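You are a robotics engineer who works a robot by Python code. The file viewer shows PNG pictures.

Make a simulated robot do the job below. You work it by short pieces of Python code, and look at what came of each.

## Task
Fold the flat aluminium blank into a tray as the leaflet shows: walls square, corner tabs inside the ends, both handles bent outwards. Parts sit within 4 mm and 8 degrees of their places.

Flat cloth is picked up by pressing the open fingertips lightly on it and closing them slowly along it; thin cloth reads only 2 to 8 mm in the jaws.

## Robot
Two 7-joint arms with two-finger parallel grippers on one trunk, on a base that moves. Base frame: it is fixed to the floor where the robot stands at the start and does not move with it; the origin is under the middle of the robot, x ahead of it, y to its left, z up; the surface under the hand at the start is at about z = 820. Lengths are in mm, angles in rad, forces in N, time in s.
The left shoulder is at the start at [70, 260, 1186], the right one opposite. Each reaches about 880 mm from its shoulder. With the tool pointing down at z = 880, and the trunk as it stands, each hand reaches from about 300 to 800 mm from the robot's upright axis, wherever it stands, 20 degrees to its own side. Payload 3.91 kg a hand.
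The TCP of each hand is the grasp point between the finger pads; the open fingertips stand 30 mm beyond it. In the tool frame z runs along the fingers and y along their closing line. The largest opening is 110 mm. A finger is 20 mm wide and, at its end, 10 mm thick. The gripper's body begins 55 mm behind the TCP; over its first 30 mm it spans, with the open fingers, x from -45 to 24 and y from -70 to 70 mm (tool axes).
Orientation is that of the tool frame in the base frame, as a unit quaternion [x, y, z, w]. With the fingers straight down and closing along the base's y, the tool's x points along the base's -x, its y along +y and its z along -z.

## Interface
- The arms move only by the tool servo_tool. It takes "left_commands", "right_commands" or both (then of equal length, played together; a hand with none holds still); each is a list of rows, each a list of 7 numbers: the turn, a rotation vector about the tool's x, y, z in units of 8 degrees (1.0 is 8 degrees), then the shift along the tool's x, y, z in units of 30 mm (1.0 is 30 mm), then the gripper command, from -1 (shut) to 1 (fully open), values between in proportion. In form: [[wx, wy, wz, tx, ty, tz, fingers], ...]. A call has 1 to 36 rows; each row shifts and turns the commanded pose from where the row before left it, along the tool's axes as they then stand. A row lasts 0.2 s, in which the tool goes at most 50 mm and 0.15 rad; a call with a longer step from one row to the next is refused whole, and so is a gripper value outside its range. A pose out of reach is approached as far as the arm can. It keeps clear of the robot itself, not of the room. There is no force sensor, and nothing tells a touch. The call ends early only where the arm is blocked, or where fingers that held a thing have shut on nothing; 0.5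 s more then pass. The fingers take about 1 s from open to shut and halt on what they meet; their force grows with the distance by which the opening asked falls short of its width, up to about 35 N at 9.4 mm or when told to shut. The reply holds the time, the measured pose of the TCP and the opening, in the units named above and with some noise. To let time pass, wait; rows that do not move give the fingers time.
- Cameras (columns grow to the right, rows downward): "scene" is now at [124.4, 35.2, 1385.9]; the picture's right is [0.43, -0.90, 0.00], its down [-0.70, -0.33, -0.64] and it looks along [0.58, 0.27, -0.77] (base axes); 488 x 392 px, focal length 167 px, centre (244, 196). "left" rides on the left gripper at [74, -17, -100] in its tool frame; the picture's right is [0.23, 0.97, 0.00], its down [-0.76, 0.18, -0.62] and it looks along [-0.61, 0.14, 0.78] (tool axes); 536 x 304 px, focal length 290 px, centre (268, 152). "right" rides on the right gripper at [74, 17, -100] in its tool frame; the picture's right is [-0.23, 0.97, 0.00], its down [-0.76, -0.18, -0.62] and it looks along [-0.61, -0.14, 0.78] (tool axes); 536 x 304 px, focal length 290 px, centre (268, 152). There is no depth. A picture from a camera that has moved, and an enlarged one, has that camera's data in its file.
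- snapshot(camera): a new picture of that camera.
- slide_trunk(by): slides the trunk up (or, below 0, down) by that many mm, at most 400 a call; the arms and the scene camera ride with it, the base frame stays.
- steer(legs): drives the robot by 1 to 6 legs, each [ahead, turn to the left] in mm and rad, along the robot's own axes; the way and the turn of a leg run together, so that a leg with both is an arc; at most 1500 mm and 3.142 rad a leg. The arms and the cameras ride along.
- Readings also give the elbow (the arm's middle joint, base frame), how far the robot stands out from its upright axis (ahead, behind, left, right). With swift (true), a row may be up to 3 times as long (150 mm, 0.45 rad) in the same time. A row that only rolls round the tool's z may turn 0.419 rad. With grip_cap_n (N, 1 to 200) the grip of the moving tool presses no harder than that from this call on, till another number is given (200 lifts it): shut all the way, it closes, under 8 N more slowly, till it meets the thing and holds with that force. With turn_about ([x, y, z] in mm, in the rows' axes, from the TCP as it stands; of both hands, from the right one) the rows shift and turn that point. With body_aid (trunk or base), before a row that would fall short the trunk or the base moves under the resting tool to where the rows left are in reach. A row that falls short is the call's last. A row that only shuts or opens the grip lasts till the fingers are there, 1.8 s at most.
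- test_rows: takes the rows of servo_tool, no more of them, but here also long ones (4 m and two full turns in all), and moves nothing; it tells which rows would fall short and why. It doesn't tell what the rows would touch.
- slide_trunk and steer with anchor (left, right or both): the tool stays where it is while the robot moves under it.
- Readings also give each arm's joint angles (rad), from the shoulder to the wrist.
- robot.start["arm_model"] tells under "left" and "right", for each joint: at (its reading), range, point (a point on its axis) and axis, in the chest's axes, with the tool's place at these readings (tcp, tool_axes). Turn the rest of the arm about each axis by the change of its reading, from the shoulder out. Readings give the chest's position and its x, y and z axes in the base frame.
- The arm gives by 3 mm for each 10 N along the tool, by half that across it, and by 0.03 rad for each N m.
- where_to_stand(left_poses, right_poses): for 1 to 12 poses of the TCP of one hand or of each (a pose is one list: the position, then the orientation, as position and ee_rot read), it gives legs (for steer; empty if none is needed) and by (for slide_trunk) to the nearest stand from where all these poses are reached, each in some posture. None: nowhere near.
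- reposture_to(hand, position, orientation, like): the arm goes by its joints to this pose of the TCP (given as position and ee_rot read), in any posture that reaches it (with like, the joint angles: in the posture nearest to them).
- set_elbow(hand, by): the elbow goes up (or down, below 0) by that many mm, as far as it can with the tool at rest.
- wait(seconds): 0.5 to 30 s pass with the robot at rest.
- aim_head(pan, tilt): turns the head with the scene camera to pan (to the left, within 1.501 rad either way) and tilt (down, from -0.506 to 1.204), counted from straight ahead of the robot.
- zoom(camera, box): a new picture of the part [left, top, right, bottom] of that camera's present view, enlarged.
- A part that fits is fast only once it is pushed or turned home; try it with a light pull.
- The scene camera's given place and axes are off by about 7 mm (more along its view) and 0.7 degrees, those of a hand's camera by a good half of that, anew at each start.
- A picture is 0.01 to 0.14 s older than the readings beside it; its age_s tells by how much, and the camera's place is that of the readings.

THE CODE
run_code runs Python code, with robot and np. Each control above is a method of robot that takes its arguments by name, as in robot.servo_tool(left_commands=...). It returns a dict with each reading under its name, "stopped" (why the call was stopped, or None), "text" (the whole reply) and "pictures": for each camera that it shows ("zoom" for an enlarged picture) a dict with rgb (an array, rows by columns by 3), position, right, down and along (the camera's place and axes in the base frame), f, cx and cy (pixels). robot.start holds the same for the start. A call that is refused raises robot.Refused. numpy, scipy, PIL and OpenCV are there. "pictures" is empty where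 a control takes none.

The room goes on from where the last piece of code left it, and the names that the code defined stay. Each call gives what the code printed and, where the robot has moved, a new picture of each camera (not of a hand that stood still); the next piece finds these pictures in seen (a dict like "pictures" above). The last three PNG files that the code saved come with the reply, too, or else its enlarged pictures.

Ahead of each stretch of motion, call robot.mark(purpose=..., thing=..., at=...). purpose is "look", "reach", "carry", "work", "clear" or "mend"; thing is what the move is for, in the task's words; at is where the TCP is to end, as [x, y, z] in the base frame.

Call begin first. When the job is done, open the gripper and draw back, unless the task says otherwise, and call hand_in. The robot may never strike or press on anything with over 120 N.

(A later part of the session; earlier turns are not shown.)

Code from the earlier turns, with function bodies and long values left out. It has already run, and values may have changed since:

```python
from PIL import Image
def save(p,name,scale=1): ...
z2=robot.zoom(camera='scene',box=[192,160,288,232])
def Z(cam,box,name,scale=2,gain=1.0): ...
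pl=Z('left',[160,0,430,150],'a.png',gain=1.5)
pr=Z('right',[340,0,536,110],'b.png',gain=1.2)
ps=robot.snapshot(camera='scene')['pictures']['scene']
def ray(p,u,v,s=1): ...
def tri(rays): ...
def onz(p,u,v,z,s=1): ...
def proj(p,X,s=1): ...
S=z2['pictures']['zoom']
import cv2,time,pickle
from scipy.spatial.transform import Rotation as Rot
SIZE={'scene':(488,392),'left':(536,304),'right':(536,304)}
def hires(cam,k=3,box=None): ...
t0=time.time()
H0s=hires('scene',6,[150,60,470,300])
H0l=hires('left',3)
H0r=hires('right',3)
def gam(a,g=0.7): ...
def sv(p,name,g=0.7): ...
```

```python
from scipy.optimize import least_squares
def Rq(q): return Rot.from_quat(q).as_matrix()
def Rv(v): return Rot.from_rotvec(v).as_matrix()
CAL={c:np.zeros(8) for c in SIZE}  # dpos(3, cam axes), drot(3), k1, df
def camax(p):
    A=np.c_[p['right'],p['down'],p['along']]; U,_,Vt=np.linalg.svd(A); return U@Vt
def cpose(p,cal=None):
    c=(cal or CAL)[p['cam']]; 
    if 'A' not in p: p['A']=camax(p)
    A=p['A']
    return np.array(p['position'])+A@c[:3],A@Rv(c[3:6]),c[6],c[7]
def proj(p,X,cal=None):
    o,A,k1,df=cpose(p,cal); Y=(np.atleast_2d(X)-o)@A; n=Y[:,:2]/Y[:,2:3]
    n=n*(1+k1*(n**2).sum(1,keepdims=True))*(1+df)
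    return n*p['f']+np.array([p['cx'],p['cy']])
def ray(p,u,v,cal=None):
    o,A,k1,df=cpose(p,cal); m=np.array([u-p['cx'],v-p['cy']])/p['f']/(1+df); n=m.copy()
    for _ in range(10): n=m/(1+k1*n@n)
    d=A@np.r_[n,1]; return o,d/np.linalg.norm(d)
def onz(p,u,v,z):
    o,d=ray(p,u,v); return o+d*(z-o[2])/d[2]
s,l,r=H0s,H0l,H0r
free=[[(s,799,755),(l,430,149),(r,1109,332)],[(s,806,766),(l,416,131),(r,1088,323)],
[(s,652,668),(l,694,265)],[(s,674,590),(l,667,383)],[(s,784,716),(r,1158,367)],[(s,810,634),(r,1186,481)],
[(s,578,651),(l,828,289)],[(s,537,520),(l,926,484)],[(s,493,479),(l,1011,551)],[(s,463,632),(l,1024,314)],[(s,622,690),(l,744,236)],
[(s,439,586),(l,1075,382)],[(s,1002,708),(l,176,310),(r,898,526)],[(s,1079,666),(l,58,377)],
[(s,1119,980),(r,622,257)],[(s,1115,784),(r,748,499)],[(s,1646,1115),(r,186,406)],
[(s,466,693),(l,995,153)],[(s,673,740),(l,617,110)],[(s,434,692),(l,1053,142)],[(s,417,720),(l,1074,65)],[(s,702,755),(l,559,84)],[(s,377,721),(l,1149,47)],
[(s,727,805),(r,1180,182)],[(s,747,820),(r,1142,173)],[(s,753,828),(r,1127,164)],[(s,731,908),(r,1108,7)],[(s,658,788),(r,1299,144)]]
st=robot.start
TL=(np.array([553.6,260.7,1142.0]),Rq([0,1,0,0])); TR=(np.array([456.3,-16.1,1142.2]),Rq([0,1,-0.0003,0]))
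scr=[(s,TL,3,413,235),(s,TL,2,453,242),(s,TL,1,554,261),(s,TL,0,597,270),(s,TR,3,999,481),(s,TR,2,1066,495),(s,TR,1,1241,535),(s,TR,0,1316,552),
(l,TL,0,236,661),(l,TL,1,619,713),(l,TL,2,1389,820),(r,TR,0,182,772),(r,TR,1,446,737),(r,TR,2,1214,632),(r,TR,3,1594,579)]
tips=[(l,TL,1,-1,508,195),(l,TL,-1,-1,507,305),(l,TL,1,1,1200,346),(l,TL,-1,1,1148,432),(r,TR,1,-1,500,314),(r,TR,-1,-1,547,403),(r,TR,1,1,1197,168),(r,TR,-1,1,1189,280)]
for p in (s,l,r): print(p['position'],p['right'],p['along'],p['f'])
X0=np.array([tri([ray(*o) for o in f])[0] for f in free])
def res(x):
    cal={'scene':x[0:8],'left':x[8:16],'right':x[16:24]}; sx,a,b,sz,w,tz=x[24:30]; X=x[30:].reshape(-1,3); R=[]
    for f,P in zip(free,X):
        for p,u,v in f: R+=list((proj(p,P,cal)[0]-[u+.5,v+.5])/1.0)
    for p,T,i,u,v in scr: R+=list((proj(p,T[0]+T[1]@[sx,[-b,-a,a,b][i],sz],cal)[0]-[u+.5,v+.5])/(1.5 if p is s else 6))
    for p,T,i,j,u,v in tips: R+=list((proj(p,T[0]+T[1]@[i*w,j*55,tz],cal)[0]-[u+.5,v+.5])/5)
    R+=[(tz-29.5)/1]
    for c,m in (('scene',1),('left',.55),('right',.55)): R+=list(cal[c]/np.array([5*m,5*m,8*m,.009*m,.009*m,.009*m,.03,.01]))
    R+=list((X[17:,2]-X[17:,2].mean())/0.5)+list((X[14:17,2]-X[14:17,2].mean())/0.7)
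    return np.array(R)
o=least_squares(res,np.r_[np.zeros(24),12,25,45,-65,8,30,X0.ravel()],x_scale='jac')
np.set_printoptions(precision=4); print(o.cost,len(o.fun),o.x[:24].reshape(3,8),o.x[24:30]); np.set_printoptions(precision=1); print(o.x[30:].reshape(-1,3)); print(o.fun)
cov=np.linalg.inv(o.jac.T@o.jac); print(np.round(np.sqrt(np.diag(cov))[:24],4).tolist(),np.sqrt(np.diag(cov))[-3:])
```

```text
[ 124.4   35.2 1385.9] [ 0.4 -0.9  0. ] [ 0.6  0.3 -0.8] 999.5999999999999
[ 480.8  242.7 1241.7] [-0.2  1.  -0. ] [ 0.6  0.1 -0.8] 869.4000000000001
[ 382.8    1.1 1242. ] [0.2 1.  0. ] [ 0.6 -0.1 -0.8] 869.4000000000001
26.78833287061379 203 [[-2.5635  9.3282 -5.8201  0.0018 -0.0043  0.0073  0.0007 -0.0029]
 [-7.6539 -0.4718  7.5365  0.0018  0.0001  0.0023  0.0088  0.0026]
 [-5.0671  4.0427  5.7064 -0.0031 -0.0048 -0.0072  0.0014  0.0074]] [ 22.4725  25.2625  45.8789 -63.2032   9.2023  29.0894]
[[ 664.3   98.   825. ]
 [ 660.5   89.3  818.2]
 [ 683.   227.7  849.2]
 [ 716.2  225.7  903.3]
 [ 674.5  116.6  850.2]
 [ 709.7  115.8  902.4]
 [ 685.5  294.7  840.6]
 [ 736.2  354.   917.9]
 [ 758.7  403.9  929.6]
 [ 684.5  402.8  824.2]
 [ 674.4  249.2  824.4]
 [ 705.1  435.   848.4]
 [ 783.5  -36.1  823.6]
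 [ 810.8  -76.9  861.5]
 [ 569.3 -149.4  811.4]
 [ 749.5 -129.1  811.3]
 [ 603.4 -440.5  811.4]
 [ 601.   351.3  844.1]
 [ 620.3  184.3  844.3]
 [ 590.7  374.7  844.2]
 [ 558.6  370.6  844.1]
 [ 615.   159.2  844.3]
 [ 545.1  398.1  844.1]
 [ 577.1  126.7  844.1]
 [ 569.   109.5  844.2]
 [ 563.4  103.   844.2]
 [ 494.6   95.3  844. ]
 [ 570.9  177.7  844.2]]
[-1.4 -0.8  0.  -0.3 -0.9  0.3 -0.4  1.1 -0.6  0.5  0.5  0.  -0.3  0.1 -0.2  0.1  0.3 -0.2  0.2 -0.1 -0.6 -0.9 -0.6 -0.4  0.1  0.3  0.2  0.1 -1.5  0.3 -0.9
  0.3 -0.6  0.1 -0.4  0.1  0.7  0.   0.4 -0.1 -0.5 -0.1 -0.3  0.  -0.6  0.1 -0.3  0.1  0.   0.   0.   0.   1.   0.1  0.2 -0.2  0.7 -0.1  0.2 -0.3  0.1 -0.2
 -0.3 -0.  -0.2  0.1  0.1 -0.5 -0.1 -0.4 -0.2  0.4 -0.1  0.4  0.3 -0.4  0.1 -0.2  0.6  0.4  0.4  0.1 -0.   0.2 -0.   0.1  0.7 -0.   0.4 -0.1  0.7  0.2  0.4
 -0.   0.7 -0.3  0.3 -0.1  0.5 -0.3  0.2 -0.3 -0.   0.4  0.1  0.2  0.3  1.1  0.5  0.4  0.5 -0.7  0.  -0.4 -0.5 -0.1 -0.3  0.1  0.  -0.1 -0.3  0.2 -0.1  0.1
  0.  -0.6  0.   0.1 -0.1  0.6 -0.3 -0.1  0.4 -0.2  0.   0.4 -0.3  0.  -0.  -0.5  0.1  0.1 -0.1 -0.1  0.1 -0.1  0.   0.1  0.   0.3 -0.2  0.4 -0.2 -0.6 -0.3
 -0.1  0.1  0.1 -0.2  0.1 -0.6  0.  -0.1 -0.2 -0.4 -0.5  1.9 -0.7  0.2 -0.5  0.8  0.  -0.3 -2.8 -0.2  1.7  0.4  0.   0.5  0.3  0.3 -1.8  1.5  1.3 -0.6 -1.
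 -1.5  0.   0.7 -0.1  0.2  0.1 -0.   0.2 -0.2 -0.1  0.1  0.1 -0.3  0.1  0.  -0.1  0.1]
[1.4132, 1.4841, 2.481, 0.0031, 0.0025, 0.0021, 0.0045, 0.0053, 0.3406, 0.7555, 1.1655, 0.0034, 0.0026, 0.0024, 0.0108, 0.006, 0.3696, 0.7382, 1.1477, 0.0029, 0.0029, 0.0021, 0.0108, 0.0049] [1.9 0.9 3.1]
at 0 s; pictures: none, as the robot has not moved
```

```python
def res(x):
    cal={'scene':x[0:8],'left':x[8:16],'right':x[16:24]}; sx,sz,w,tz=x[24:28]; sy=x[28:32]; X=x[32:].reshape(-1,3); R=[]
    for f,P in zip(free,X):
        for p,u,v in f: R+=list((proj(p,P,cal)[0]-[u+.5,v+.5])/0.8)
    for p,T,i,u,v in scr: R+=list((proj(p,T[0]+T[1]@[sx,sy[i],sz],cal)[0]-[u+.5,v+.5])/(1.5 if p is s else 8))
    for p,T,i,j,u,v in tips: R+=list((proj(p,T[0]+T[1]@[i*w,j*55,tz],cal)[0]-[u+.5,v+.5])/6)
    R+=[(tz-29.5)/1]
    for c,m in (('scene',1),('left',.55),('right',.55)): R+=list(cal[c]/np.array([5*m,5*m,8*m,.009*m,.009*m,.009*m,.0001,DF]))
    R+=list((X[17:,2]-X[17:,2].mean())/0.5)+list((X[14:17,2]-X[14:17,2].mean())/0.7)
    return np.array(R)
for DF in (0.01,0.0005):
    o=least_squares(res,np.r_[np.zeros(24),22,-65,8,30,-45,-25,25,45,X0.ravel()],x_scale='jac')
    np.set_printoptions(precision=4); print(o.cost,len(o.fun),o.x[:24].reshape(3,8),o.x[24:32]); np.set_printoptions(precision=1); print(o.x[32:].reshape(-1,3)[[1,14,15,17,18,27]])
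CAL={'scene':o.x[0:8].copy(),'left':o.x[8:16].copy(),'right':o.x[16:24].copy()}
zb=o.x[32:].reshape(-1,3)[17:,2].mean()
S['cam']='scene'
pts=dict(bFL=(320,256),bFR=(687,346),bNR=(617,530),bNL=(220,424),wFL=(361,184),wFR=(712,264),tFLo=(307,183),tFLi=(279,229),tFRo=(762,289),tFRi=(745,341),wNL=(168,520),wNR=(577,635),tNLi=(157,428),tNLo=(122,488),tNRi=(668,566),tNRo=(645,635),eRF=(805,375),eRN=(749,566),eLF=(211,231),eLN=(108,392),hRF1=(838,400),hRF2=(850,414),hRN2=(813,548),hRN1=(796,556),hLF1=(165,238),hLF2=(152,243),hLN2=(79,352),hLN1=(85,369))
W={k:onz(S,u/2+.25,v/2+.25,zb) for k,(u,v) in pts.items()}
c=np.mean(list(W.values()),0); e=(W['wFL']-W['wFR']+W['wNL']-W['wNR']+W['eLF']-W['eRF']+W['eLN']-W['eRN']); yaw=np.arctan2(-e[0],e[1]); print(c,np.degrees(yaw))
for k in W: print(k,W[k],Rv([0,0,yaw]).T@(W[k]-c))
zt=o.x[32:].reshape(-1,3)[14,2]-2
for n,(u,v) in dict(c=(57,922),e=(1270,1268),far=(362,535),lfL=(358,606),lfR=(806,770),hand=(1052,1115)).items(): print(n,onz(s,u,v,zt))
```

```text
33.078906055638164 203 [[-2.7152  9.1436 -5.8102  0.0013 -0.0044  0.0076  0.     -0.0035]
 [-7.6571 -0.4432  7.4578  0.0018  0.0005  0.003   0.      0.0049]
 [-5.0036  4.0722  5.545  -0.0028 -0.0051 -0.0076  0.      0.0077]] [ 22.5622 -63.3358   9.216   29.1085 -45.8362 -25.2508  25.329   45.9798]
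[[ 660.4   89.4  817.9]
 [ 569.5 -149.7  810.7]
 [ 750.  -129.4  810.5]
 [ 601.1  351.7  843.8]
 [ 620.3  184.6  844. ]
 [ 570.8  177.8  844. ]]
35.70383101353249 203 [[-3.2426  9.8367 -6.3564  0.0038 -0.0031  0.0071 -0.     -0.0001]
 [-7.3647 -0.0168  7.9632  0.0057 -0.0026  0.0025  0.     -0.    ]
 [-4.8135  4.3165  6.4591 -0.0018 -0.0048 -0.0069  0.      0.0001]] [ 22.1764 -63.2065   9.2139  29.0953 -45.6699 -25.0573  25.4741  46.0733]
[[ 656.4   89.3  823.7]
 [ 565.4 -147.   817.8]
 [ 743.6 -127.   817.8]
 [ 598.3  349.   848.5]
 [ 617.2  183.6  848.8]
 [ 568.1  177.1  848.8]]
[508.3 255.4 848.7] 6.569891082324876
bFL [549.  343.8 848.7] [50.6 83.2  0. ]
bFR [567.6 176.8 848.7] [ 49.9 -84.9   0. ]
bNR [468.2 166.3 848.7] [-50.1 -84.    0. ]
bNL [448.7 333.4 848.7] [-50.3  84.3   0. ]
wFL [597.3 349.7 848.7] [99.2 83.4  0. ]
wFR [617.  184.7 848.7] [ 99.9 -82.7   0. ]
tFLo [587.4 372.6 848.7] [ 92.1 107.3   0. ]
tFLi [556.  369.  848.7] [ 60.5 107.4   0. ]
tFRo [611.9 159.5 848.7] [  92.  -107.1    0. ]
tFRi [580.5 155.6 848.7] [  60.3 -107.4    0. ]
wNL [399.2 326.4 848.7] [-100.2   83.     0. ]
wNR [418.6 161.  848.7] [-99.9 -83.5   0. ]
tNLi [436.2 355.5 848.7] [-60.2 107.7   0. ]
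tNLo [404.7 351.3 848.7] [-91.9 107.2   0. ]
tNRi [461.  142.1 848.7] [ -60.  -107.1    0. ]
tNRo [429.1 138.3 848.7] [ -92.  -107.3    0. ]
eRF [573.2 126.4 848.7] [  49.7 -135.6    0. ]
eRN [473.9 114.3 848.7] [ -50.3 -136.3    0. ]
eLF [542.2 396.1 848.7] [ 49.8 135.9   0. ]
eLN [443.8 384.5 848.7] [-49.3 135.6   0. ]
hRF1 [566.1 109.7 848.7] [  40.7 -151.3    0. ]
hRF2 [561.  102.9 848.7] [  35.  -157.5    0. ]
hRN2 [491.9  95.  848.7] [ -34.6 -157.5    0. ]
hRN1 [485.7  99.7 848.7] [ -40.2 -152.2    0. ]
hLF1 [529.7 412.4 848.7] [ 39.3 153.5   0. ]
hLF2 [524.6 416.  848.7] [ 34.6 157.6   0. ]
hLN2 [457.  408.1 848.7] [-33.4 157.6   0. ]
hLN1 [450.2 400.4 848.7] [-41.1 150.7   0. ]
c [310.4 513.6 815.8]
e [ 414.5 -238.6  815.8]
far [781.7 568.6 815.8]
lfL [687.3 512.5 815.8]
lfR [661.6  89.4 815.8]
hand [ 454.  -121.   815.8]
at 0 s; pictures: none, as the robot has not moved
```

```python
def ontoolx(p,T,u,v,val,ax=0):
    o,d=ray(p,u,v); o=T[1].T@(o-T[0]); d=T[1].T@d; return o+d*(val-o[ax])/d[ax]
print('finger profile')
for u,v in [(1197,166),(1222,158),(1250,154),(1275,163),(1305,193),(1338,227),(1400,230),(1440,262),(1560,350),(1608,385),(1545,474)]: print(ontoolx(r,TR,u,v,9.5))
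print('wall',onz(s,240,1185,0),onz(s,325,1040,0))
LP=o.x[32:].reshape(-1,3)[[0,2,3,4,5,6,7,8,9,10,11]]; lc=LP.mean(0); ln=np.linalg.svd(LP-lc)[2][2]; ln*=np.sign(ln[2]); print(lc,ln.round(3).tolist())
def onpl(p,u,v,c,n):
    o,d=ray(p,u,v); return o+d*((c-o)@n)/(d@n)
print('leaflet top right',onpl(s,957,345,lc,ln),onpl(s,358,606,lc,ln),onpl(s,806,766,lc,ln))
def box(x,y,z): return np.array([[a,b,c] for a in x for b in y for c in z],float)
BE=[(0,1),(2,3),(4,5),(6,7),(0,2),(1,3),(4,6),(5,7),(0,4),(1,5),(2,6),(3,7)]
def camT(h):
    sg=1 if h=='right' else -1
    return np.array([74,17*sg,-100.]),camax(dict(right=[-.2265*sg,.974,0],down=[-.762,-.177*sg,-.623],along=[-.607,-.141*sg,.7823]))
def handparts(h,w):
    cp,cA=camT(h); P={}
    for sg,n in ((1,'p'),(-1,'m')):
        P['tip'+n]=box((-10,10),(sg*w/2,sg*(w/2+10)),(0,30))
        P['fin'+n]=box((-10,10),(sg*w/2,sg*(w/2+16)),(-75,0))
    P['rail']=box((-23,23),(-55,55),(-78,-55))
    P['house']=box((-45,24),(-62,62),(-115,-75))
    P['cam']=box((-21,21),(-21,21),(-26,0))@cA.T+cp
    P['flange']=box((-38,38),(-38,38),(-150,-115))
    P['wrist']=box((-42,42),(-42,42),(-230,-150))
    return P
def drawbox(im,p,B,col=(0,255,0)):
    q=proj(p,B)
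    for i,j in BE: cv2.line(im,tuple(np.int32(q[i])),tuple(np.int32(q[j])),col,1,cv2.LINE_AA)
im=gam(s['rgb'],.55).copy()
for h,T in (('left',TL),('right',TR)):
    for n,B in handparts(h,110).items(): drawbox(im,s,B@T[1].T+T[0])
Image.fromarray(im[0:800,300:1600]).resize((1950,1200),Image.LANCZOS).save('a.png')
Hw=hires('scene',3); sv(Hw,'b.png',.55)
```

```text
finger profile
[ 9.5 55.6 28.9]
[ 9.5 59.5 29.8]
[ 9.5 63.1 29.1]
[ 9.5 64.8 24.5]
[ 9.5 64.3 13.9]
[ 9.5 63.7  3.5]
[ 9.5 69.1 -0.1]
[ 9.5 69.  -8.5]
[  9.5  69.7 -27.1]
[  9.5  69.9 -33. ]
[  9.5  59.2 -42.5]
wall [366.8 658.1   0. ] [601.5 675.5   0. ]
[695.1 263.9 869.9] [-0.847, 0.075, 0.526]
leaflet top right [ 810.1   80.7 1081. ] [684.8 510.5 818.3] [653.7  89.3 828.1]
at 0 s; pictures: a.png, b.png
```

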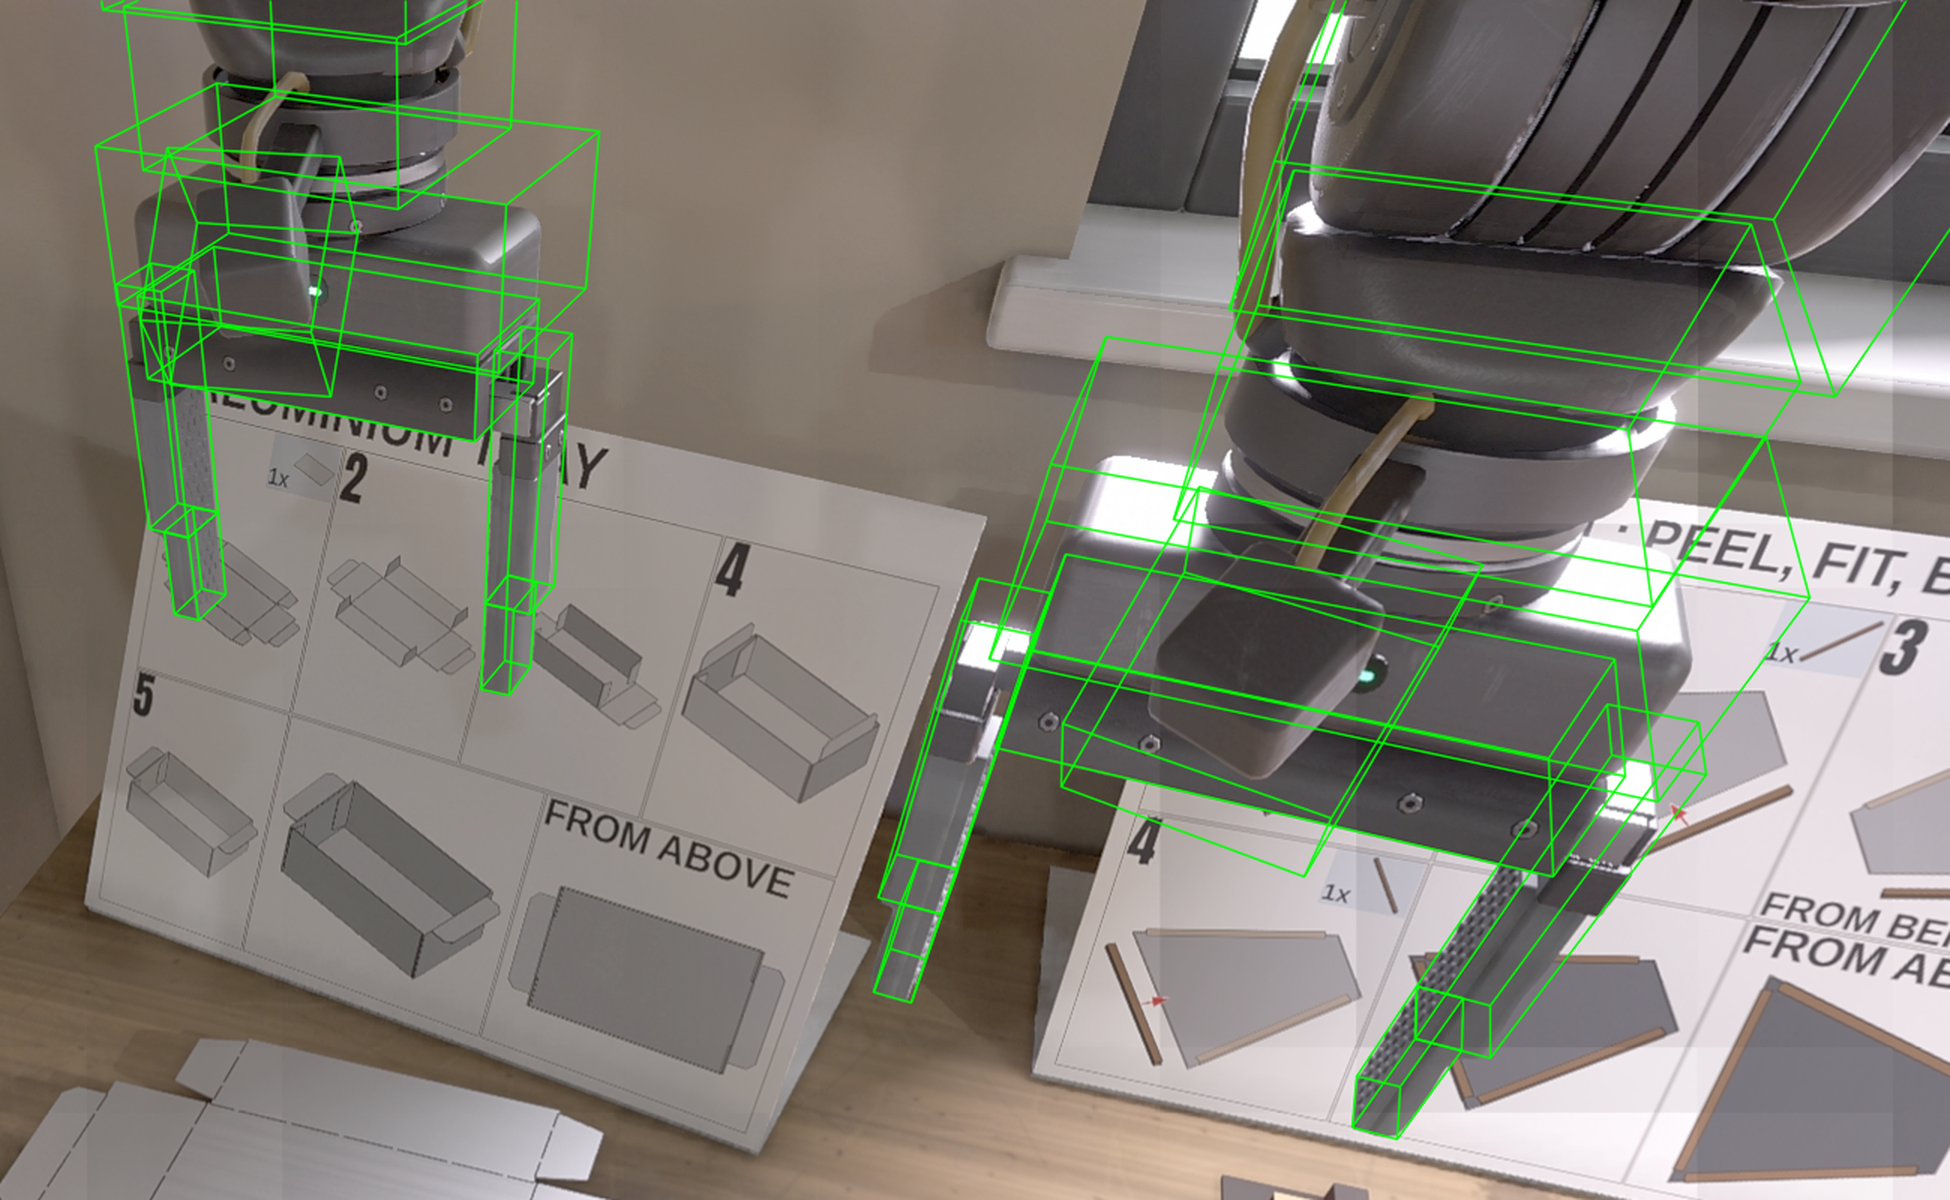

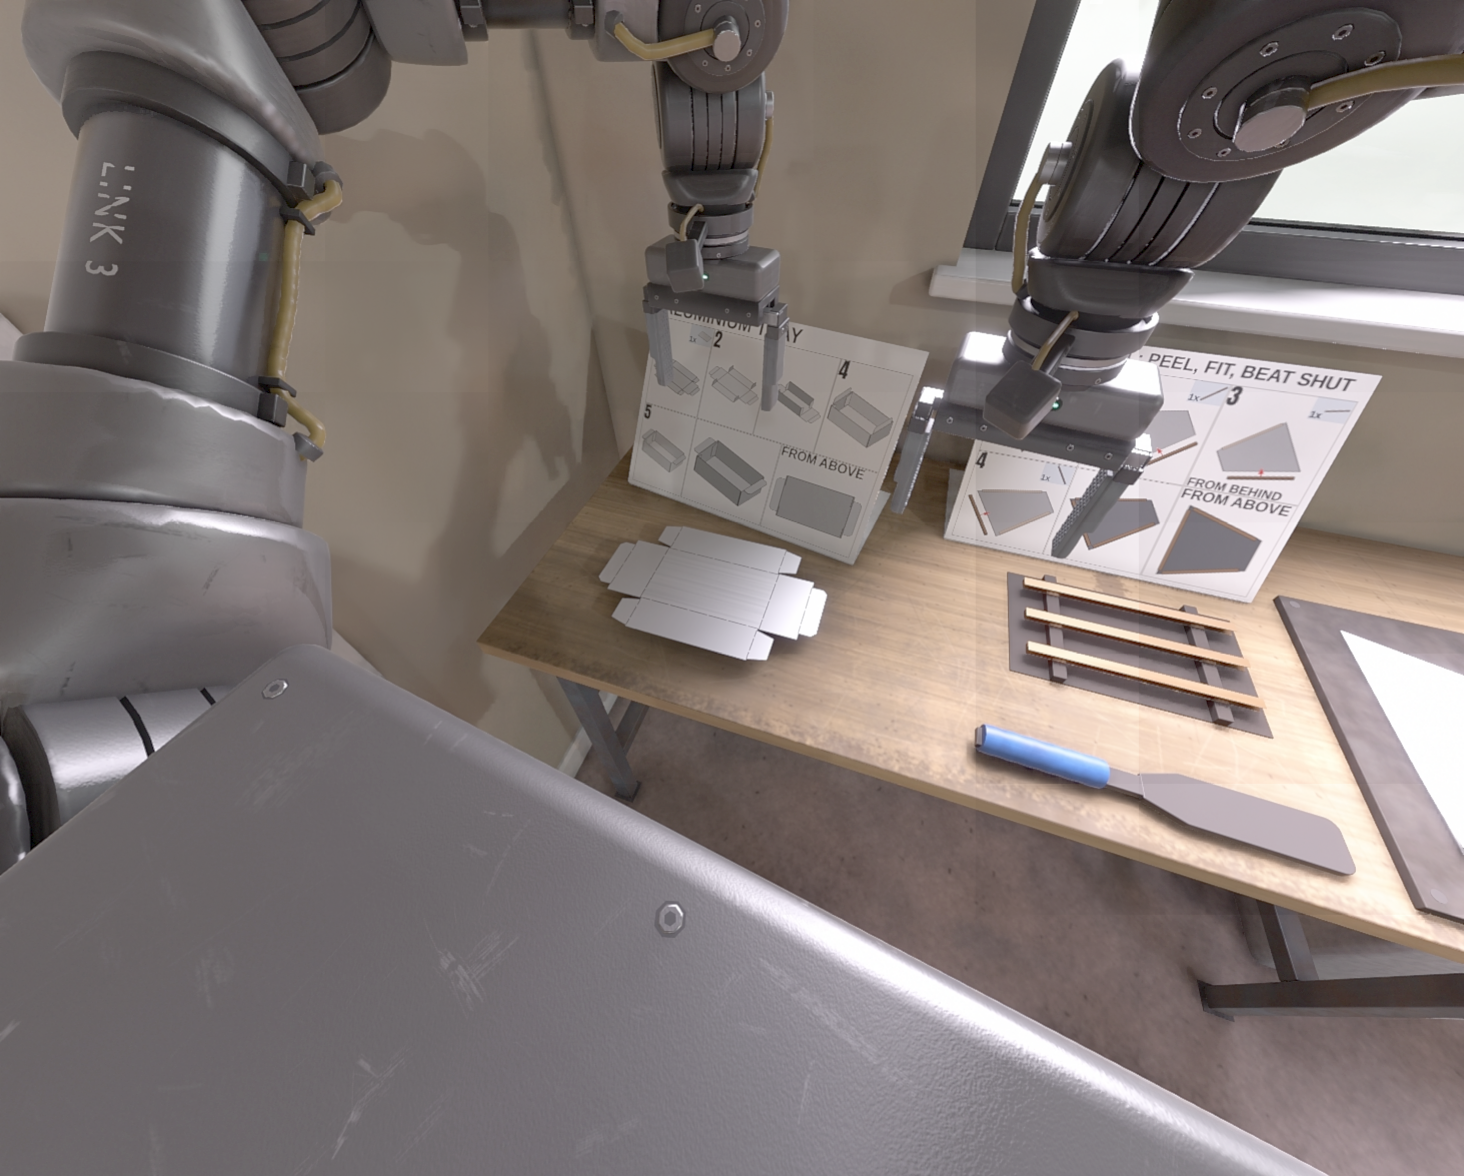

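```python
AM=robot.start['arm_model']
def handparts(h,w):
    cp,cA=camT(h); P={}
    for sg,n in ((1,'p'),(-1,'m')):
        P['tip'+n]=box((-10,10),(sg*w/2,sg*(w/2+10)),(0,30))
        P['fin'+n]=box((-10,10),(sg*w/2,sg*(w/2+15)),(-70,0))
    P['rail']=box((-23,23),(-54,54),(-75,-55))
    P['house']=box((-45,24),(-56,56),(-105,-72))
    P['cam']=box((-14,14),(-14,14),(-26,0))@cA.T+cp
    P['flange']=box((-32,32),(-32,32),(-150,-105))
    P['wrist']=box((-38,38),(-38,38),(-220,-150))
    return P
def fk(h,q,chest=np.array([0,0,1186.5]),hd=0):
    m=AM[h]; R=Rv([0,0,hd]); t=np.array(chest,float); P=[];A=[]
    for i in range(7):
        a=np.array(m['axis'][i]);a=a/np.linalg.norm(a); p=np.array(m['point'][i])
        P.append(R@p+t);A.append(R@a)
        th=q[i]-m['at'][i]; K=np.array([[0,-a[2],a[1]],[a[2],0,-a[0]],[-a[1],a[0],0]]); Ri=np.eye(3)+np.sin(th)*K+(1-np.cos(th))*K@K
        t=t+R@(p-Ri@p); R=R@Ri
    return R@np.array(m['tcp'])+t,R@np.array(m['tool_axes']).T,np.array(P),np.array(A)
def ik(h,p,R,q0,chest=np.array([0,0,1186.5]),hd=0,it=60,cen=0.0):
    rg=np.array(AM[h]['range']); q=np.array(q0,float)
    for k in range(it):
        x,Rx,P,A=fk(h,q,chest,hd); e=np.r_[(p-x)/300,Rot.from_matrix(R@Rx.T).as_rotvec()]
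        if np.linalg.norm(e)<2e-4 and (cen==0 or k>it//2): break
        J=np.r_[np.cross(A,x-P).T/300,A.T]; fr=np.ones(7)
        for _ in range(3):
            Jf=J*fr; Jp=Jf.T@np.linalg.inv(Jf@Jf.T+1e-4*np.eye(6)); dq=Jp@e
            if cen and k<it//2:
                g=np.exp(-(q-rg[:,0])/.2)-np.exp(-(rg[:,1]-q)/.2); dq+=cen*(np.eye(7)-Jp@Jf)@(g*fr)
            bad=((q<=rg[:,0]+.011)&(dq<0))|((q>=rg[:,1]-.011)&(dq>0))
            if not bad.any(): break
            fr[bad]=0
        dq*=min(1,.3/(np.abs(dq).max()+1e-9)); q=np.clip(q+dq,rg[:,0]+.01,rg[:,1]-.01)
    return q,np.linalg.norm(e)*300,P
BC=c.copy(); BY=yaw; RB=Rv([0,0,BY])
def Bp(a,b,z): return BC+RB@np.array([a,b,z],float)
D=np.radians
R0=np.diag([-1.,1,-1])
def ori(yw=0,la=0,lb=0):
    """tool down, yawed by yw from the start orientation; the hand leans la deg toward +a, then lb deg toward +b"""
    return RB@Rv([-D(lb),0,0])@Rv([0,D(la),0])@Rv([0,0,D(yw)])@R0
def tcp(P,R,pt=(0,0,30)): return P-R@np.array(pt,float)
Q0={h:np.array(st[h+'_joint angles']) for h in ('left','right')}
def follow(h,q,p,R,chest,hd=0,n=12):
    x,Rx,_,_=fk(h,q,chest,hd); w=Rot.from_matrix(R@Rx.T).as_rotvec(); worst=0
    for t in np.linspace(0,1,n+1)[1:]:
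        q,e,P=ik(h,x+(p-x)*t,Rv(w*t)@Rx,q,chest,hd,it=16,cen=.1); worst=max(worst,e)
    return q,e,worst,P
def show(h,name,P,R,chest,hd=0):
    q,e,wo,J=follow(h,Q0[h],tcp(Bp(*P),R),R,chest,hd); print(h[0],name.ljust(16),np.round(q,2).tolist(),'err %.0f %.0f'%(e,wo),'elb',J[3],'wr',J[4])
for dz in (0,-120):
    ch=np.array([0,0,1186.5+dz]); print('dz',dz)
    for yw in (0,-90):
        print('yaw',yw)
        for h,sg in (('right',-1),('left',1)):
            show(h,'hold',(0,0,0),ori(yw),ch)
            show(h,'hold tilt',(0,0,0),ori(yw,0,30*sg),ch)
            show(h,'tab far',(76,sg*95,-10),ori(yw,0,45*sg),ch)
            show(h,'tab near',(-76,sg*95,-10),ori(yw,0,45*sg),ch)
            show(h,'near wall',(-90,0,-10),ori(yw,-40,0),ch)
            show(h,'far wall',(90,0,-15),ori(yw,30,0),ch)
            if yw==0:
                show(h,'handle0',(0,sg*85,52),ori(yw),ch)
                show(h,'handle90',(0,sg*85,52),ori(yw,0,90*sg),ch)
```

```text
dz 0
yaw 0
r hold             [1.78, -0.39, -2.06, 1.26, -0.85, 0.28, -2.99] err 107 107 elb [ 404.9  -90.7 1242.4] wr [ 447.7  119.9 1149.4]
r hold tilt        [1.7, -0.39, -2.26, 1.1, -0.35, 0.4, -2.99] err 8 8 elb [ 410.3  -94.  1210.7] wr [ 492.1   94.4 1098.2]
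r tab far          [1.6, -0.19, -2.5, 0.96, 0.18, 0.56, -2.97] err 0 0 elb [ 438.6 -171.4 1170.9] wr [ 577.7  -40.4 1035.5]
r tab near         [1.78, -0.14, -2.54, 1.68, 0.22, 0.02, -2.99] err 0 0 elb [ 438.6 -188.4 1240.6] wr [ 466.3  -56.9 1048.8]
r near wall        [1.28, -0.39, -1.7, 1.52, -1.46, -0.96, -2.99] err 87 87 elb [ 392.4  -87.5 1085.5] wr [ 338.2  139.9 1071.9]
r far wall         [1.61, -0.39, -2.56, 0.63, -0.15, 1.25, -2.79] err 191 191 elb [ 412.1 -100.1 1222.9] wr [ 550.6   48.  1105.7]
r handle0          [1.95, -0.39, -2.19, 1.27, -0.79, 0.5, -2.99] err 49 49 elb [ 392.2  -92.7 1296.4] wr [ 460.4  104.7 1190.4]
r handle90         [1.34, -0.0, -2.5, 1.12, 0.99, 0.38, -2.99] err 0 10 elb [ 432.9 -240.1 1077.4] wr [ 523.5 -122.4  896.4]
l hold             [1.77, 0.57, -2.07, 1.84, -1.15, 0.06, 2.92] err 0 0 elb [ 399.   441.9 1238.2] wr [ 503.7  253.8 1146. ]
l hold tilt        [1.61, 0.93, -1.94, 1.83, -0.8, 0.22, 2.61] err 0 0 elb [ 318.6  546.8 1185.8] wr [ 477.9  393.3 1109. ]
l tab far          [1.5, 0.96, -1.96, 1.28, -0.68, 0.77, 2.23] err 0 0 elb [ 309.9  552.7 1159. ] wr [ 521.2  518.7 1063.7]
l tab near         [1.53, 1.31, -2.01, 1.89, -0.61, 0.46, 2.31] err 0 0 elb [ 192.   619.  1167.9] wr [ 377.7  524.  1061.4]
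l near wall        [0.93, 0.89, -1.37, 2.46, -1.46, -1.2, 2.99] err 62 67 elb [ 284.8  533.9 1035.4] wr [ 327.8  303.8 1045.1]
l far wall         [1.62, 0.06, -2.56, 0.71, -1.2, 1.17, 2.26] err 72 72 elb [ 447.2  240.7 1150.1] wr [ 665.6  195.9 1078.4]
l handle0          [1.96, 0.76, -2.19, 1.89, -1.16, 0.17, 2.77] err 0 0 elb [ 347.1  500.9 1282.5] wr [ 487.3  333.8 1197.1]
l handle90         [0.88, 1.14, -1.49, 1.35, 0.1, 1.27, 2.63] err 0 0 elb [ 215.   591.  1070.6] wr [406.7 573.9 937. ]
yaw -90
r hold             [1.63, -0.39, -2.09, 0.99, -1.2, 0.69, -1.99] err 183 183 elb [ 406.7  -88.  1155.6] wr [ 516.6  114.8 1115.1]
r hold tilt        [1.53, -0.37, -1.88, 0.94, -0.8, 0.29, -1.81] err 0 0 elb [ 411.5  -96.8 1161.5] wr [ 502.8  111.6 1106.1]
r tab far          [1.42, -0.1, -1.85, 0.89, -0.6, 0.49, -2.05] err 0 0 elb [ 438.  -194.6 1121.3] wr [ 584.5  -24.5 1054.6]
r tab near         [1.39, 0.13, -1.82, 1.66, -0.55, -0.03, -1.83] err 0 0 elb [ 441.4 -280.5 1111.3] wr [ 470.1  -56.7 1048.6]
r near wall        [0.68, -0.39, -1.34, 1.49, -0.46, -1.78, -2.99] err 19 65 elb [289.1 -88.  929. ] wr [305.2 137.  991.9]
r far wall         [1.74, -0.39, -2.56, 0.92, -0.06, 1.02, -1.07] err 189 189 elb [ 413.6 -100.1 1170.8] wr [ 584.4   34.9 1084.5]
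l hold             [1.84, 0.53, -2.2, 1.85, -1.04, 0.1, 1.38] err 0 0 elb [ 400.6  431.3 1260. ] wr [ 501.1  253.2 1145.8]
l hold tilt        [1.68, 0.92, -2.06, 1.84, -0.72, 0.23, 1.06] err 0 0 elb [ 322.2  543.2 1200.6] wr [ 476.6  392.9 1108.8]
l tab far          [1.56, 0.95, -2.08, 1.29, -0.57, 0.79, 0.73] err 0 0 elb [ 311.8  551.9 1168.6] wr [ 517.6  518.6 1061.9]
l tab near         [1.56, 1.31, -2.06, 1.89, -0.59, 0.46, 0.74] err 0 0 elb [ 193.3  618.6 1170.8] wr [ 377.4  524.  1061.2]
l near wall        [1.72, 0.09, -2.56, 2.5, -1.46, -1.04, 2.72] err 26 26 elb [ 447.7  276.9 1218.5] wr [ 311.1  171.9 1059.9]
l far wall         [1.65, 0.1, -2.56, 0.79, -1.19, 1.13, 0.74] err 46 49 elb [ 448.5  254.5 1160.4] wr [ 663.8  208.3 1080.7]
dz -120
yaw 0
r hold             [2.01, -0.39, -1.98, 1.24, -0.9, 0.5, -2.99] err 96 96 elb [ 381.7  -89.7 1199.9] wr [ 438.1  127.5 1133.1]
r hold tilt        [1.97, -0.38, -2.22, 1.16, -0.31, 0.57, -2.83] err 0 0 elb [ 392.2  -95.7 1181. ] wr [ 486.6   98.1 1089.4]
r tab far          [1.84, -0.13, -2.39, 1.14, 0.1, 0.6, -2.9] err 0 0 elb [ 435.3 -192.1 1143.5] wr [ 576.2  -41.9 1032. ]
r tab near         [1.93, 0.03, -2.2, 1.82, -0.1, 0.11, -2.95] err 0 0 elb [ 430.8 -246.9 1183.5] wr [ 459.6  -58.4 1047.5]
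r near wall        [1.74, -0.39, -1.63, 1.67, -1.46, -0.5, -2.83] err 95 95 elb [ 403.4  -87.3 1120.8] wr [ 324.5  131.6 1094.3]
r far wall         [1.89, -0.39, -2.56, 0.85, 0.13, 1.28, -2.43] err 175 175 elb [ 412.5 -100.1 1099.1] wr [ 601.6   29.7 1052.1]
r handle0          [2.19, -0.39, -2.16, 1.24, -0.79, 0.76, -2.99] err 41 41 elb [ 356.   -92.4 1251. ] wr [ 448.5  108.6 1174.1]
r handle90         [1.62, 0.08, -2.41, 1.44, 0.87, 0.28, -2.99] err 0 0 elb [ 449.3 -269.1 1062.2] wr [ 530.7 -124.   897.4]
l hold             [2.07, 0.56, -2.11, 1.9, -1.2, 0.32, 2.97] err 0 0 elb [ 370.3  439.9 1213.2] wr [ 485.3  248.5 1142.3]
l hold tilt        [1.9, 0.96, -1.93, 1.92, -0.94, 0.38, 2.76] err 0 0 elb [ 301.8  552.5 1135.4] wr [ 466.1  388.  1106.9]
l tab far          [1.8, 1.01, -2.0, 1.4, -0.85, 0.81, 2.32] err 0 0 elb [ 291.2  566.1 1104.5] wr [ 516.1  517.3 1061.1]
l tab near         [1.91, 1.4, -2.0, 2.02, -0.86, 0.56, 2.48] err 0 0 elb [ 162.3  627.7 1085.1] wr [ 368.6  520.2 1058.6]
l near wall        [1.45, 0.98, -1.42, 2.5, -1.46, -0.62, 2.99] err 105 105 elb [ 303.7  558.1 1043.6] wr [ 347.8  329.  1063.2]
l far wall         [1.85, 0.11, -2.56, 0.86, -1.46, 1.14, 2.13] err 39 39 elb [ 440.2  283.5 1146.5] wr [ 652.6  217.2 1073.4]
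l handle0          [2.27, 0.71, -2.25, 1.89, -1.23, 0.43, 2.76] err 0 0 elb [ 312.9  488.6 1247.6] wr [ 470.1  324.4 1191.1]
l handle90         [1.12, 1.3, -1.51, 1.59, 0.07, 1.18, 2.82] err 0 0 elb [ 188.5  616.3 1011.4] wr [402.6 580.3 923.5]
yaw -90
r hold             [1.72, -0.39, -1.51, 1.03, -1.46, 0.09, -1.82] err 93 93 elb [ 403.7  -87.3 1118.5] wr [ 466.8  137.2 1139.7]
r hold tilt        [1.78, -0.33, -1.82, 1.06, -0.83, 0.43, -1.65] err 0 0 elb [ 411.3 -107.8 1131.6] wr [ 492.8  109.7 1101.5]
r tab far          [1.63, -0.03, -1.78, 1.07, -0.67, 0.51, -1.89] err 0 0 elb [ 446.7 -217.  1081.4] wr [ 581.4  -27.9 1050.6]
r tab near         [1.63, 0.15, -1.73, 1.8, -0.62, 0.05, -1.58] err 0 0 elb [ 448.  -287.7 1085.3] wr [ 463.8  -56.9 1049. ]
r near wall        [1.74, -0.39, -1.63, 1.67, -1.46, -0.5, -1.26] err 95 95 elb [ 403.4  -87.3 1120.7] wr [ 324.5  131.6 1094.3]
r far wall         [1.89, -0.39, -2.56, 0.85, 0.14, 1.27, -0.85] err 174 174 elb [ 412.4 -100.1 1100.2] wr [ 601.    30.2 1052.4]
l hold             [2.13, 0.53, -2.22, 1.91, -1.1, 0.34, 1.42] err 0 0 elb [ 366.2  430.6 1231.4] wr [ 483.2  248.6 1141.7]
l hold tilt        [1.98, 0.94, -2.06, 1.93, -0.85, 0.4, 1.21] err 0 0 elb [ 300.9  549.  1151.4] wr [ 464.7  387.8 1106.4]
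l tab far          [1.85, 1.01, -2.09, 1.42, -0.77, 0.83, 0.79] err 0 0 elb [ 290.7  565.3 1113.2] wr [ 513.5  517.  1059.5]
l tab near         [1.93, 1.39, -2.04, 2.02, -0.86, 0.56, 0.91] err 0 0 elb [ 162.3  627.6 1086.9] wr [ 368.4  520.2 1058.5]
l near wall        [2.24, 0.16, -2.56, 2.5, -0.91, -0.63, 2.19] err 64 64 elb [ 381.6  301.7 1279.2] wr [ 346.3  186.5 1078.3]
l far wall         [1.85, 0.11, -2.56, 0.86, -1.46, 1.14, 0.56] err 39 39 elb [ 440.2  283.6 1146.5] wr [ 652.6  217.3 1073.4]
at 0 s; pictures: none, as the robot has not moved
```

```python
print('baseboard top?',onz(Hw,345,640,80),onz(Hw,3,316,80),onz(s,232,1150,80),'leg',onz(s,365,1243,0),onz(s,383,1210,0))
def ori(yw=0,la=0,lb=0): return RB@Rv([0,D(la),0])@Rv([-D(lb),0,0])@Rv([0,0,D(yw)])@R0
PS={'left':[('hold1',(0,-35,4),(-90,0,20)),('tab0',(0,108,-20),(-90,0,35)),('tab1',(0,90,12),(-90,0,35)),
 ('near0',(-78,15,-8),(-90,-25,12)),('near1',(-33,15,48),(-90,-25,12)),('far0',(78,15,-8),(-90,25,12)),('far1',(33,15,48),(-90,20,12)),
 ('end0',(0,158,-19),(-90,0,28)),('end1',(0,90,40),(-90,0,28)),('h0',(0,85,52),(0,0,0)),('h1',(0,85,52),(0,0,55))],
 'right':[('tab0',(0,-108,-20),(-90,0,-38)),('tab1',(0,-90,12),(-90,0,-38)),('hold1',(0,40,5),(-90,0,-32)),('hold1u',(0,20,80),(-90,0,-32)),
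 ('end0',(0,-158,-19),(-90,0,-35)),('h0',(0,-85,80),(0,0,0)),('h1',(0,-85,52),(0,0,-70))]}
def wallc(J): return min((625+0.1*J[3][0]-J[3][1])-70,(625+0.1*J[4][0]-J[4][1])-60,(625+0.1*J[5][0]-J[5][1])-50)
def evalstand(x,y,hd,dz,pr=False,hands=('left','right')):
    ch=np.array([x,y,1186.5+dz]); out={}
    for h in hands:
        rg=np.array(AM[h]['range']); E=0;M=9;Wc=999
        for n,P,O in PS[h]:
            R=ori(*O); q0=np.array([1.7,.4,-2,1.4,-.7,.3,(2.6 if O[0]==0 else 1.0) if h=='left' else (-2.7 if O[0]==0 else -1.5)])
            q,e,J=ik(h,tcp(Bp(*P),R),R,q0,ch,hd,it=30,cen=.25); m=min((q-rg[:,0]).min(),(rg[:,1]-q).min())
            E+=e;M=min(M,m);Wc=min(Wc,wallc(J))
            if pr: print(h[0],n.ljust(7),np.round(q,2).tolist(),'e %.0f m %.2f w %.0f'%(e,m,wallc(J)),J[3],J[4])
        out[h]=(round(E),round(float(M),2),round(Wc))
    return out
t0=time.time(); RES=[]
for hd in (0.3,0.55,0.8):
    for d in (60,130,200):
        for dz in (0,-120):
            RES.append((hd,d,dz,evalstand(d*np.cos(hd*.8),d*np.sin(hd*.8),hd,dz))); print(RES[-1])
print(time.time()-t0)
```

```text
baseboard top? [ 391.7 1521.3   80. ] [1194.1 5708.4   80. ] [385.6 660.2  80. ] leg [374.5 459.6   0. ] [421.5 460.7  -0. ]
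(0.3, 60, 0, {'left': (18, 0.01, -38), 'right': (74, 0.01, 447)})
(0.3, 60, -120, {'left': (14, 0.01, -48), 'right': (32, 0.01, 447)})
(0.3, 130, 0, {'left': (23, 0.01, -76), 'right': (95, 0.01, 447)})
(0.3, 130, -120, {'left': (73, 0.01, -84), 'right': (29, 0.01, 447)})
(0.3, 200, 0, {'left': (169, 0.01, -105), 'right': (76, 0.01, 447)})
(0.3, 200, -120, {'left': (228, 0.01, -111), 'right': (56, 0.01, 447)})
(0.55, 60, 0, {'left': (52, 0.01, -1), 'right': (110, 0.01, 447)})
(0.55, 60, -120, {'left': (45, 0.01, -12), 'right': (36, 0.01, 447)})
(0.55, 130, 0, {'left': (8, 0.01, -60), 'right': (92, 0.01, 447)})
(0.55, 130, -120, {'left': (0, 0.02, -70), 'right': (102, 0.01, 447)})
(0.55, 200, 0, {'left': (15, 0.01, -107), 'right': (230, 0.01, 446)})
(0.55, 200, -120, {'left': (157, 0.01, -116), 'right': (312, 0.01, 447)})
(0.8, 60, 0, {'left': (293, 0.01, 69), 'right': (103, 0.01, 447)})
(0.8, 60, -120, {'left': (225, 0.01, 61), 'right': (64, 0.01, 447)})
(0.8, 130, 0, {'left': (307, 0.01, -14), 'right': (165, 0.01, 447)})
(0.8, 130, -120, {'left': (202, 0.01, -27), 'right': (274, 0.01, 447)})
(0.8, 200, 0, {'left': (211, 0.01, -80), 'right': (458, 0.01, 395)})
(0.8, 200, -120, {'left': (157, 0.01, -91), 'right': (652, 0.01, 405)})
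1.5193979740142822
at 0 s; pictures: none, as the robot has not moved
```

```python
for a in [(0,0,.3,-120),(80,20,.5,-120),(120,-40,.5,-160)]:
    print(a); print(evalstand(*a,pr=True))
```

```text
(0, 0, 0.3, -120)
l hold1   [1.92, 0.31, -1.97, 1.58, -0.94, 0.48, 1.21] e 0 m 0.53 w 129 [ 299.7  455.9 1181.4] [ 469.3  303.3 1128.4]
l tab0    [1.81, 0.65, -2.01, 1.46, -0.86, 0.69, 0.82] e 0 m 0.56 w 19 [ 227.1  558.5 1130.2] [ 444.8  490.3 1077.2]
l tab1    [1.87, 0.63, -1.99, 1.5, -0.87, 0.7, 0.88] e 0 m 0.57 w 25 [ 227.7  553.2 1149. ] [ 444.   473.5 1107.5]
l near0   [1.99, 0.52, -1.99, 2.29, -0.95, -0.28, 1.47] e 0 m 0.22 w 61 [ 246.3  518.7 1193.2] [ 320.6  312.6 1110.3]
l near1   [2.08, 0.51, -1.95, 2.12, -0.96, -0.08, 1.38] e 0 m 0.40 w 68 [ 236.1  510.5 1225.2] [ 349.8  315.6 1162.4]
l far0    [1.84, -0.16, -2.56, 0.67, -0.91, 1.49, 0.97] e 76 m 0.01 w 266 [ 354.5  324.5 1156.6] [ 578.   291.1 1095.3]
l far1    [2.05, -0.05, -2.56, 1.04, -0.78, 1.31, 1.1] e 7 m 0.01 w 274 [ 343.2  315.6 1197.3] [ 567.2  273.2 1143.5]
l end0    [1.88, 0.64, -2.09, 1.4, -0.96, 0.69, 0.71] e 0 m 0.48 w 21 [ 224.4  556.2 1148.1] [ 446.7  506.2 1094.1]
l end1    [1.97, 0.57, -2.03, 1.51, -0.95, 0.69, 0.92] e 0 m 0.52 w 43 [ 233.6  535.  1184.9] [ 446.9  444.8 1149.7]
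l h0      [2.13, 0.27, -2.17, 1.53, -1.15, 0.56, 2.6] e 0 m 0.31 w 146 [ 276.7  437.1 1249.9] [ 466.2  314.9 1186.5]
l h1      [1.74, 0.75, -1.83, 1.43, -0.75, 0.92, 2.45] e 0 m 0.55 w -6 [ 201.6  581.2 1109.7] [ 428.7  529.1 1085.9]
r tab0    [1.74, 0.46, -1.87, 1.83, -0.65, 0.09, -1.54] e 0 m 0.68 w 615 [ 518.3 -261.6 1117.6] [ 534.7  -34.5 1062.7]
r tab1    [1.8, 0.42, -1.84, 1.81, -0.68, 0.13, -1.48] e 0 m 0.70 w 597 [ 515.7 -246.6 1139.7] [ 529.6  -17.3 1094. ]
r hold1   [1.8, 0.01, -1.85, 1.41, -0.76, 0.22, -1.41] e 0 m 0.41 w 447 [ 490.   -94.3 1145.8] [ 504.9  135.4 1102.9]
r hold1u  [1.95, 0.07, -1.82, 1.46, -0.8, 0.33, -1.35] e 0 m 0.47 w 467 [ 481.9 -118.6 1199.7] [ 499.6  113.5 1174.4]
r end0    [1.78, 0.56, -1.9, 1.9, -0.7, 0.12, -1.56] e 0 m 0.61 w 656 [ 511.6 -298.  1128.1] [ 536.5  -71.8 1072.9]
r h0      [2.29, -0.19, -2.33, 1.41, -0.75, 0.83, -2.85] e 0 m 0.15 w 456 [ 393.4  -54.3 1293.6] [ 465.6  148.4 1201.1]
r h1      [1.97, 0.4, -2.56, 1.87, 0.52, 0.09, -2.99] e 13 m 0.01 w 658 [ 504.4 -253.6 1182. ] [ 548.3 -100.7 1010.2]
{'left': (83, 0.01, -6), 'right': (13, 0.01, 447)}
(80, 20, 0.5, -120)
l hold1   [1.92, 0.15, -1.89, 1.72, -0.9, 0.42, 1.3] e 0 m 0.55 w 111 [ 319.3  476.2 1187.6] [ 471.5  308.2 1128.7]
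l tab0    [1.8, 0.51, -1.95, 1.61, -0.82, 0.62, 0.89] e 0 m 0.61 w -6 [ 235.3  584.7 1133.3] [ 444.9  496.8 1076.7]
l tab1    [1.85, 0.5, -1.92, 1.65, -0.83, 0.64, 0.97] e 0 m 0.64 w -0 [ 236.7  578.9 1152.4] [ 444.   480.  1106.9]
l near0   [2.01, 0.29, -1.96, 2.39, -0.91, -0.34, 1.59] e 0 m 0.12 w 67 [ 277.   515.4 1213.8] [ 324.8  310.2 1111.4]
l near1   [2.1, 0.31, -1.88, 2.23, -0.92, -0.11, 1.49] e 0 m 0.29 w 66 [ 258.6  514.6 1243.5] [ 352.4  315.4 1163.4]
l far0    [1.85, -0.39, -2.56, 0.69, -1.18, 1.39, 0.71] e 26 m 0.01 w 291 [ 389.2  302.7 1136.3] [ 613.8  266.7 1080.3]
l far1    [2.06, -0.19, -2.33, 1.1, -1.03, 1.2, 0.96] e 0 m 0.21 w 233 [ 355.1  357.9 1220.7] [ 568.2  288.3 1152.9]
l end0    [1.87, 0.51, -2.03, 1.56, -0.91, 0.63, 0.8] e 0 m 0.53 w -5 [ 230.3  582.9 1154.2] [ 445.5  512.6 1094.1]
l end1    [1.96, 0.44, -1.95, 1.67, -0.9, 0.63, 1.02] e 0 m 0.57 w 20 [ 243.1  559.8 1190.8] [ 446.4  451.  1149.4]
l h0      [2.14, 0.14, -2.05, 1.68, -1.12, 0.52, 2.71] e 0 m 0.29 w 125 [ 291.2  458.7 1259.9] [ 465.5  319.8 1187.8]
l h1      [1.71, 0.62, -1.76, 1.58, -0.73, 0.84, 2.52] e 0 m 0.49 w -32 [ 206.8  607.9 1105.6] [ 428.7  536.1 1084.2]
r tab0    [1.78, 0.75, -1.89, 2.33, -0.71, -0.23, -1.28] e 0 m 0.19 w 615 [ 636.4 -240.4 1118.7] [ 557.9  -26.5 1064.6]
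r tab1    [1.86, 0.69, -1.86, 2.31, -0.74, -0.17, -1.18] e 0 m 0.20 w 597 [ 634.2 -223.3 1145.8] [ 551.2   -9.8 1097.3]
r hold1   [1.85, 0.27, -1.83, 1.95, -0.81, -0.08, -1.07] e 0 m 0.57 w 447 [ 617.   -66.9 1162.8] [ 526.9  142.  1107.4]
r hold1u  [2.02, 0.33, -1.79, 2.0, -0.84, 0.07, -0.99] e 0 m 0.52 w 467 [ 605.3  -98.5 1219. ] [ 519.8  115.9 1179.3]
r end0    [1.83, 0.86, -1.92, 2.39, -0.76, -0.17, -1.3] e 0 m 0.12 w 656 [ 624.6 -284.4 1126.3] [ 558.2  -65.9 1074.5]
r h0      [2.29, 0.16, -2.03, 1.93, -1.01, 0.55, -2.57] e 0 m 0.43 w 456 [ 540.8  -64.2 1304. ] [ 486.7  145.4 1214.8]
r h1      [0.69, 0.51, -0.21, 2.48, -1.46, -0.24, -2.99] e 29 m 0.01 w 661 [ 559.2 -219.8  829.5] [ 544.6 -100.4 1030.5]
{'left': (26, 0.01, -32), 'right': (29, 0.01, 447)}
(120, -40, 0.5, -160)
l hold1   [2.02, 0.33, -1.9, 1.86, -0.92, 0.49, 1.27] e 0 m 0.54 w 120 [ 304.9  465.4 1178.4] [ 467.5  304.8 1127.4]
l tab0    [1.92, 0.65, -2.0, 1.65, -0.9, 0.73, 0.8] e 0 m 0.56 w 28 [ 222.9  549.4 1121.8] [ 444.1  487.1 1076.8]
l tab1    [1.97, 0.64, -1.97, 1.68, -0.9, 0.76, 0.87] e 0 m 0.57 w 34 [ 222.7  543.6 1140.1] [ 442.5  470.  1106.7]
l near0   [2.2, 0.51, -2.07, 2.5, -0.81, -0.22, 1.47] e 0 m 0.01 w 77 [ 229.1  501.2 1216.9] [ 315.5  311.8 1109.5]
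l near1   [2.21, 0.54, -1.88, 2.32, -0.93, 0.02, 1.4] e 0 m 0.19 w 73 [ 220.7  503.6 1220.8] [ 343.2  313.5 1159.8]
l far0    [1.99, -0.23, -2.56, 0.91, -1.09, 1.43, 0.73] e 22 m 0.01 w 284 [ 396.8  310.5 1169.7] [ 614.8  285.4 1087.6]
l far1    [2.17, -0.03, -2.32, 1.27, -1.1, 1.19, 0.87] e 0 m 0.24 w 244 [ 357.9  346.6 1220.8] [ 573.4  284.3 1153.4]
l end0    [1.99, 0.64, -2.09, 1.58, -0.99, 0.74, 0.68] e 0 m 0.47 w 33 [ 221.4  543.7 1141.7] [ 446.9  502.4 1093.6]
l end1    [2.08, 0.58, -2.01, 1.7, -0.96, 0.75, 0.91] e 0 m 0.50 w 53 [ 228.2  524.9 1177.3] [ 444.9  441.1 1148.3]
l h0      [2.27, 0.29, -2.11, 1.78, -1.12, 0.58, 2.63] e 0 m 0.34 w 147 [ 274.8  435.4 1252.1] [ 464.   314.6 1185.3]
l h1      [1.84, 0.75, -1.83, 1.6, -0.79, 0.99, 2.45] e 0 m 0.55 w 8 [ 197.3  567.  1097.6] [ 427.2  524.2 1085.2]
r tab0    [1.88, 0.52, -1.84, 2.31, -0.76, -0.25, -1.02] e 0 m 0.20 w 615 [ 672.9 -218.1 1122.7] [ 556.4  -22.7 1067.4]
r tab1    [1.95, 0.48, -1.8, 2.27, -0.78, -0.17, -0.95] e 0 m 0.24 w 597 [ 664.4 -205.8 1148.6] [ 549.1   -8.1 1098.9]
r hold1   [1.93, 0.09, -1.78, 1.82, -0.84, -0.01, -0.96] e 0 m 0.49 w 447 [ 622.2  -67.4 1153.5] [ 522.2  139.1 1106.2]
r hold1u  [2.08, 0.15, -1.73, 1.85, -0.87, 0.14, -0.9] e 0 m 0.55 w 467 [ 610.5  -99.5 1208.5] [ 515.9  112.4 1176.6]
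r end0    [1.94, 0.62, -1.87, 2.41, -0.79, -0.2, -1.01] e 0 m 0.11 w 656 [ 669.3 -259.9 1134. ] [ 557.6  -62.2 1076.7]
r h0      [2.35, -0.0, -1.98, 1.76, -1.0, 0.69, -2.52] e 0 m 0.40 w 456 [ 535.1  -76.8 1284.8] [ 481.2  137.9 1208.3]
r h1      [0.93, 0.55, -0.65, 2.41, -1.12, -0.4, -2.99] e 0 m 0.01 w 664 [ 639.8 -258.4  847.2] [ 578.9  -95.9 1004.5]
{'left': (22, 0.01, 8), 'right': (0, 0.01, 447)}
at 0 s; pictures: none, as the robot has not moved
```

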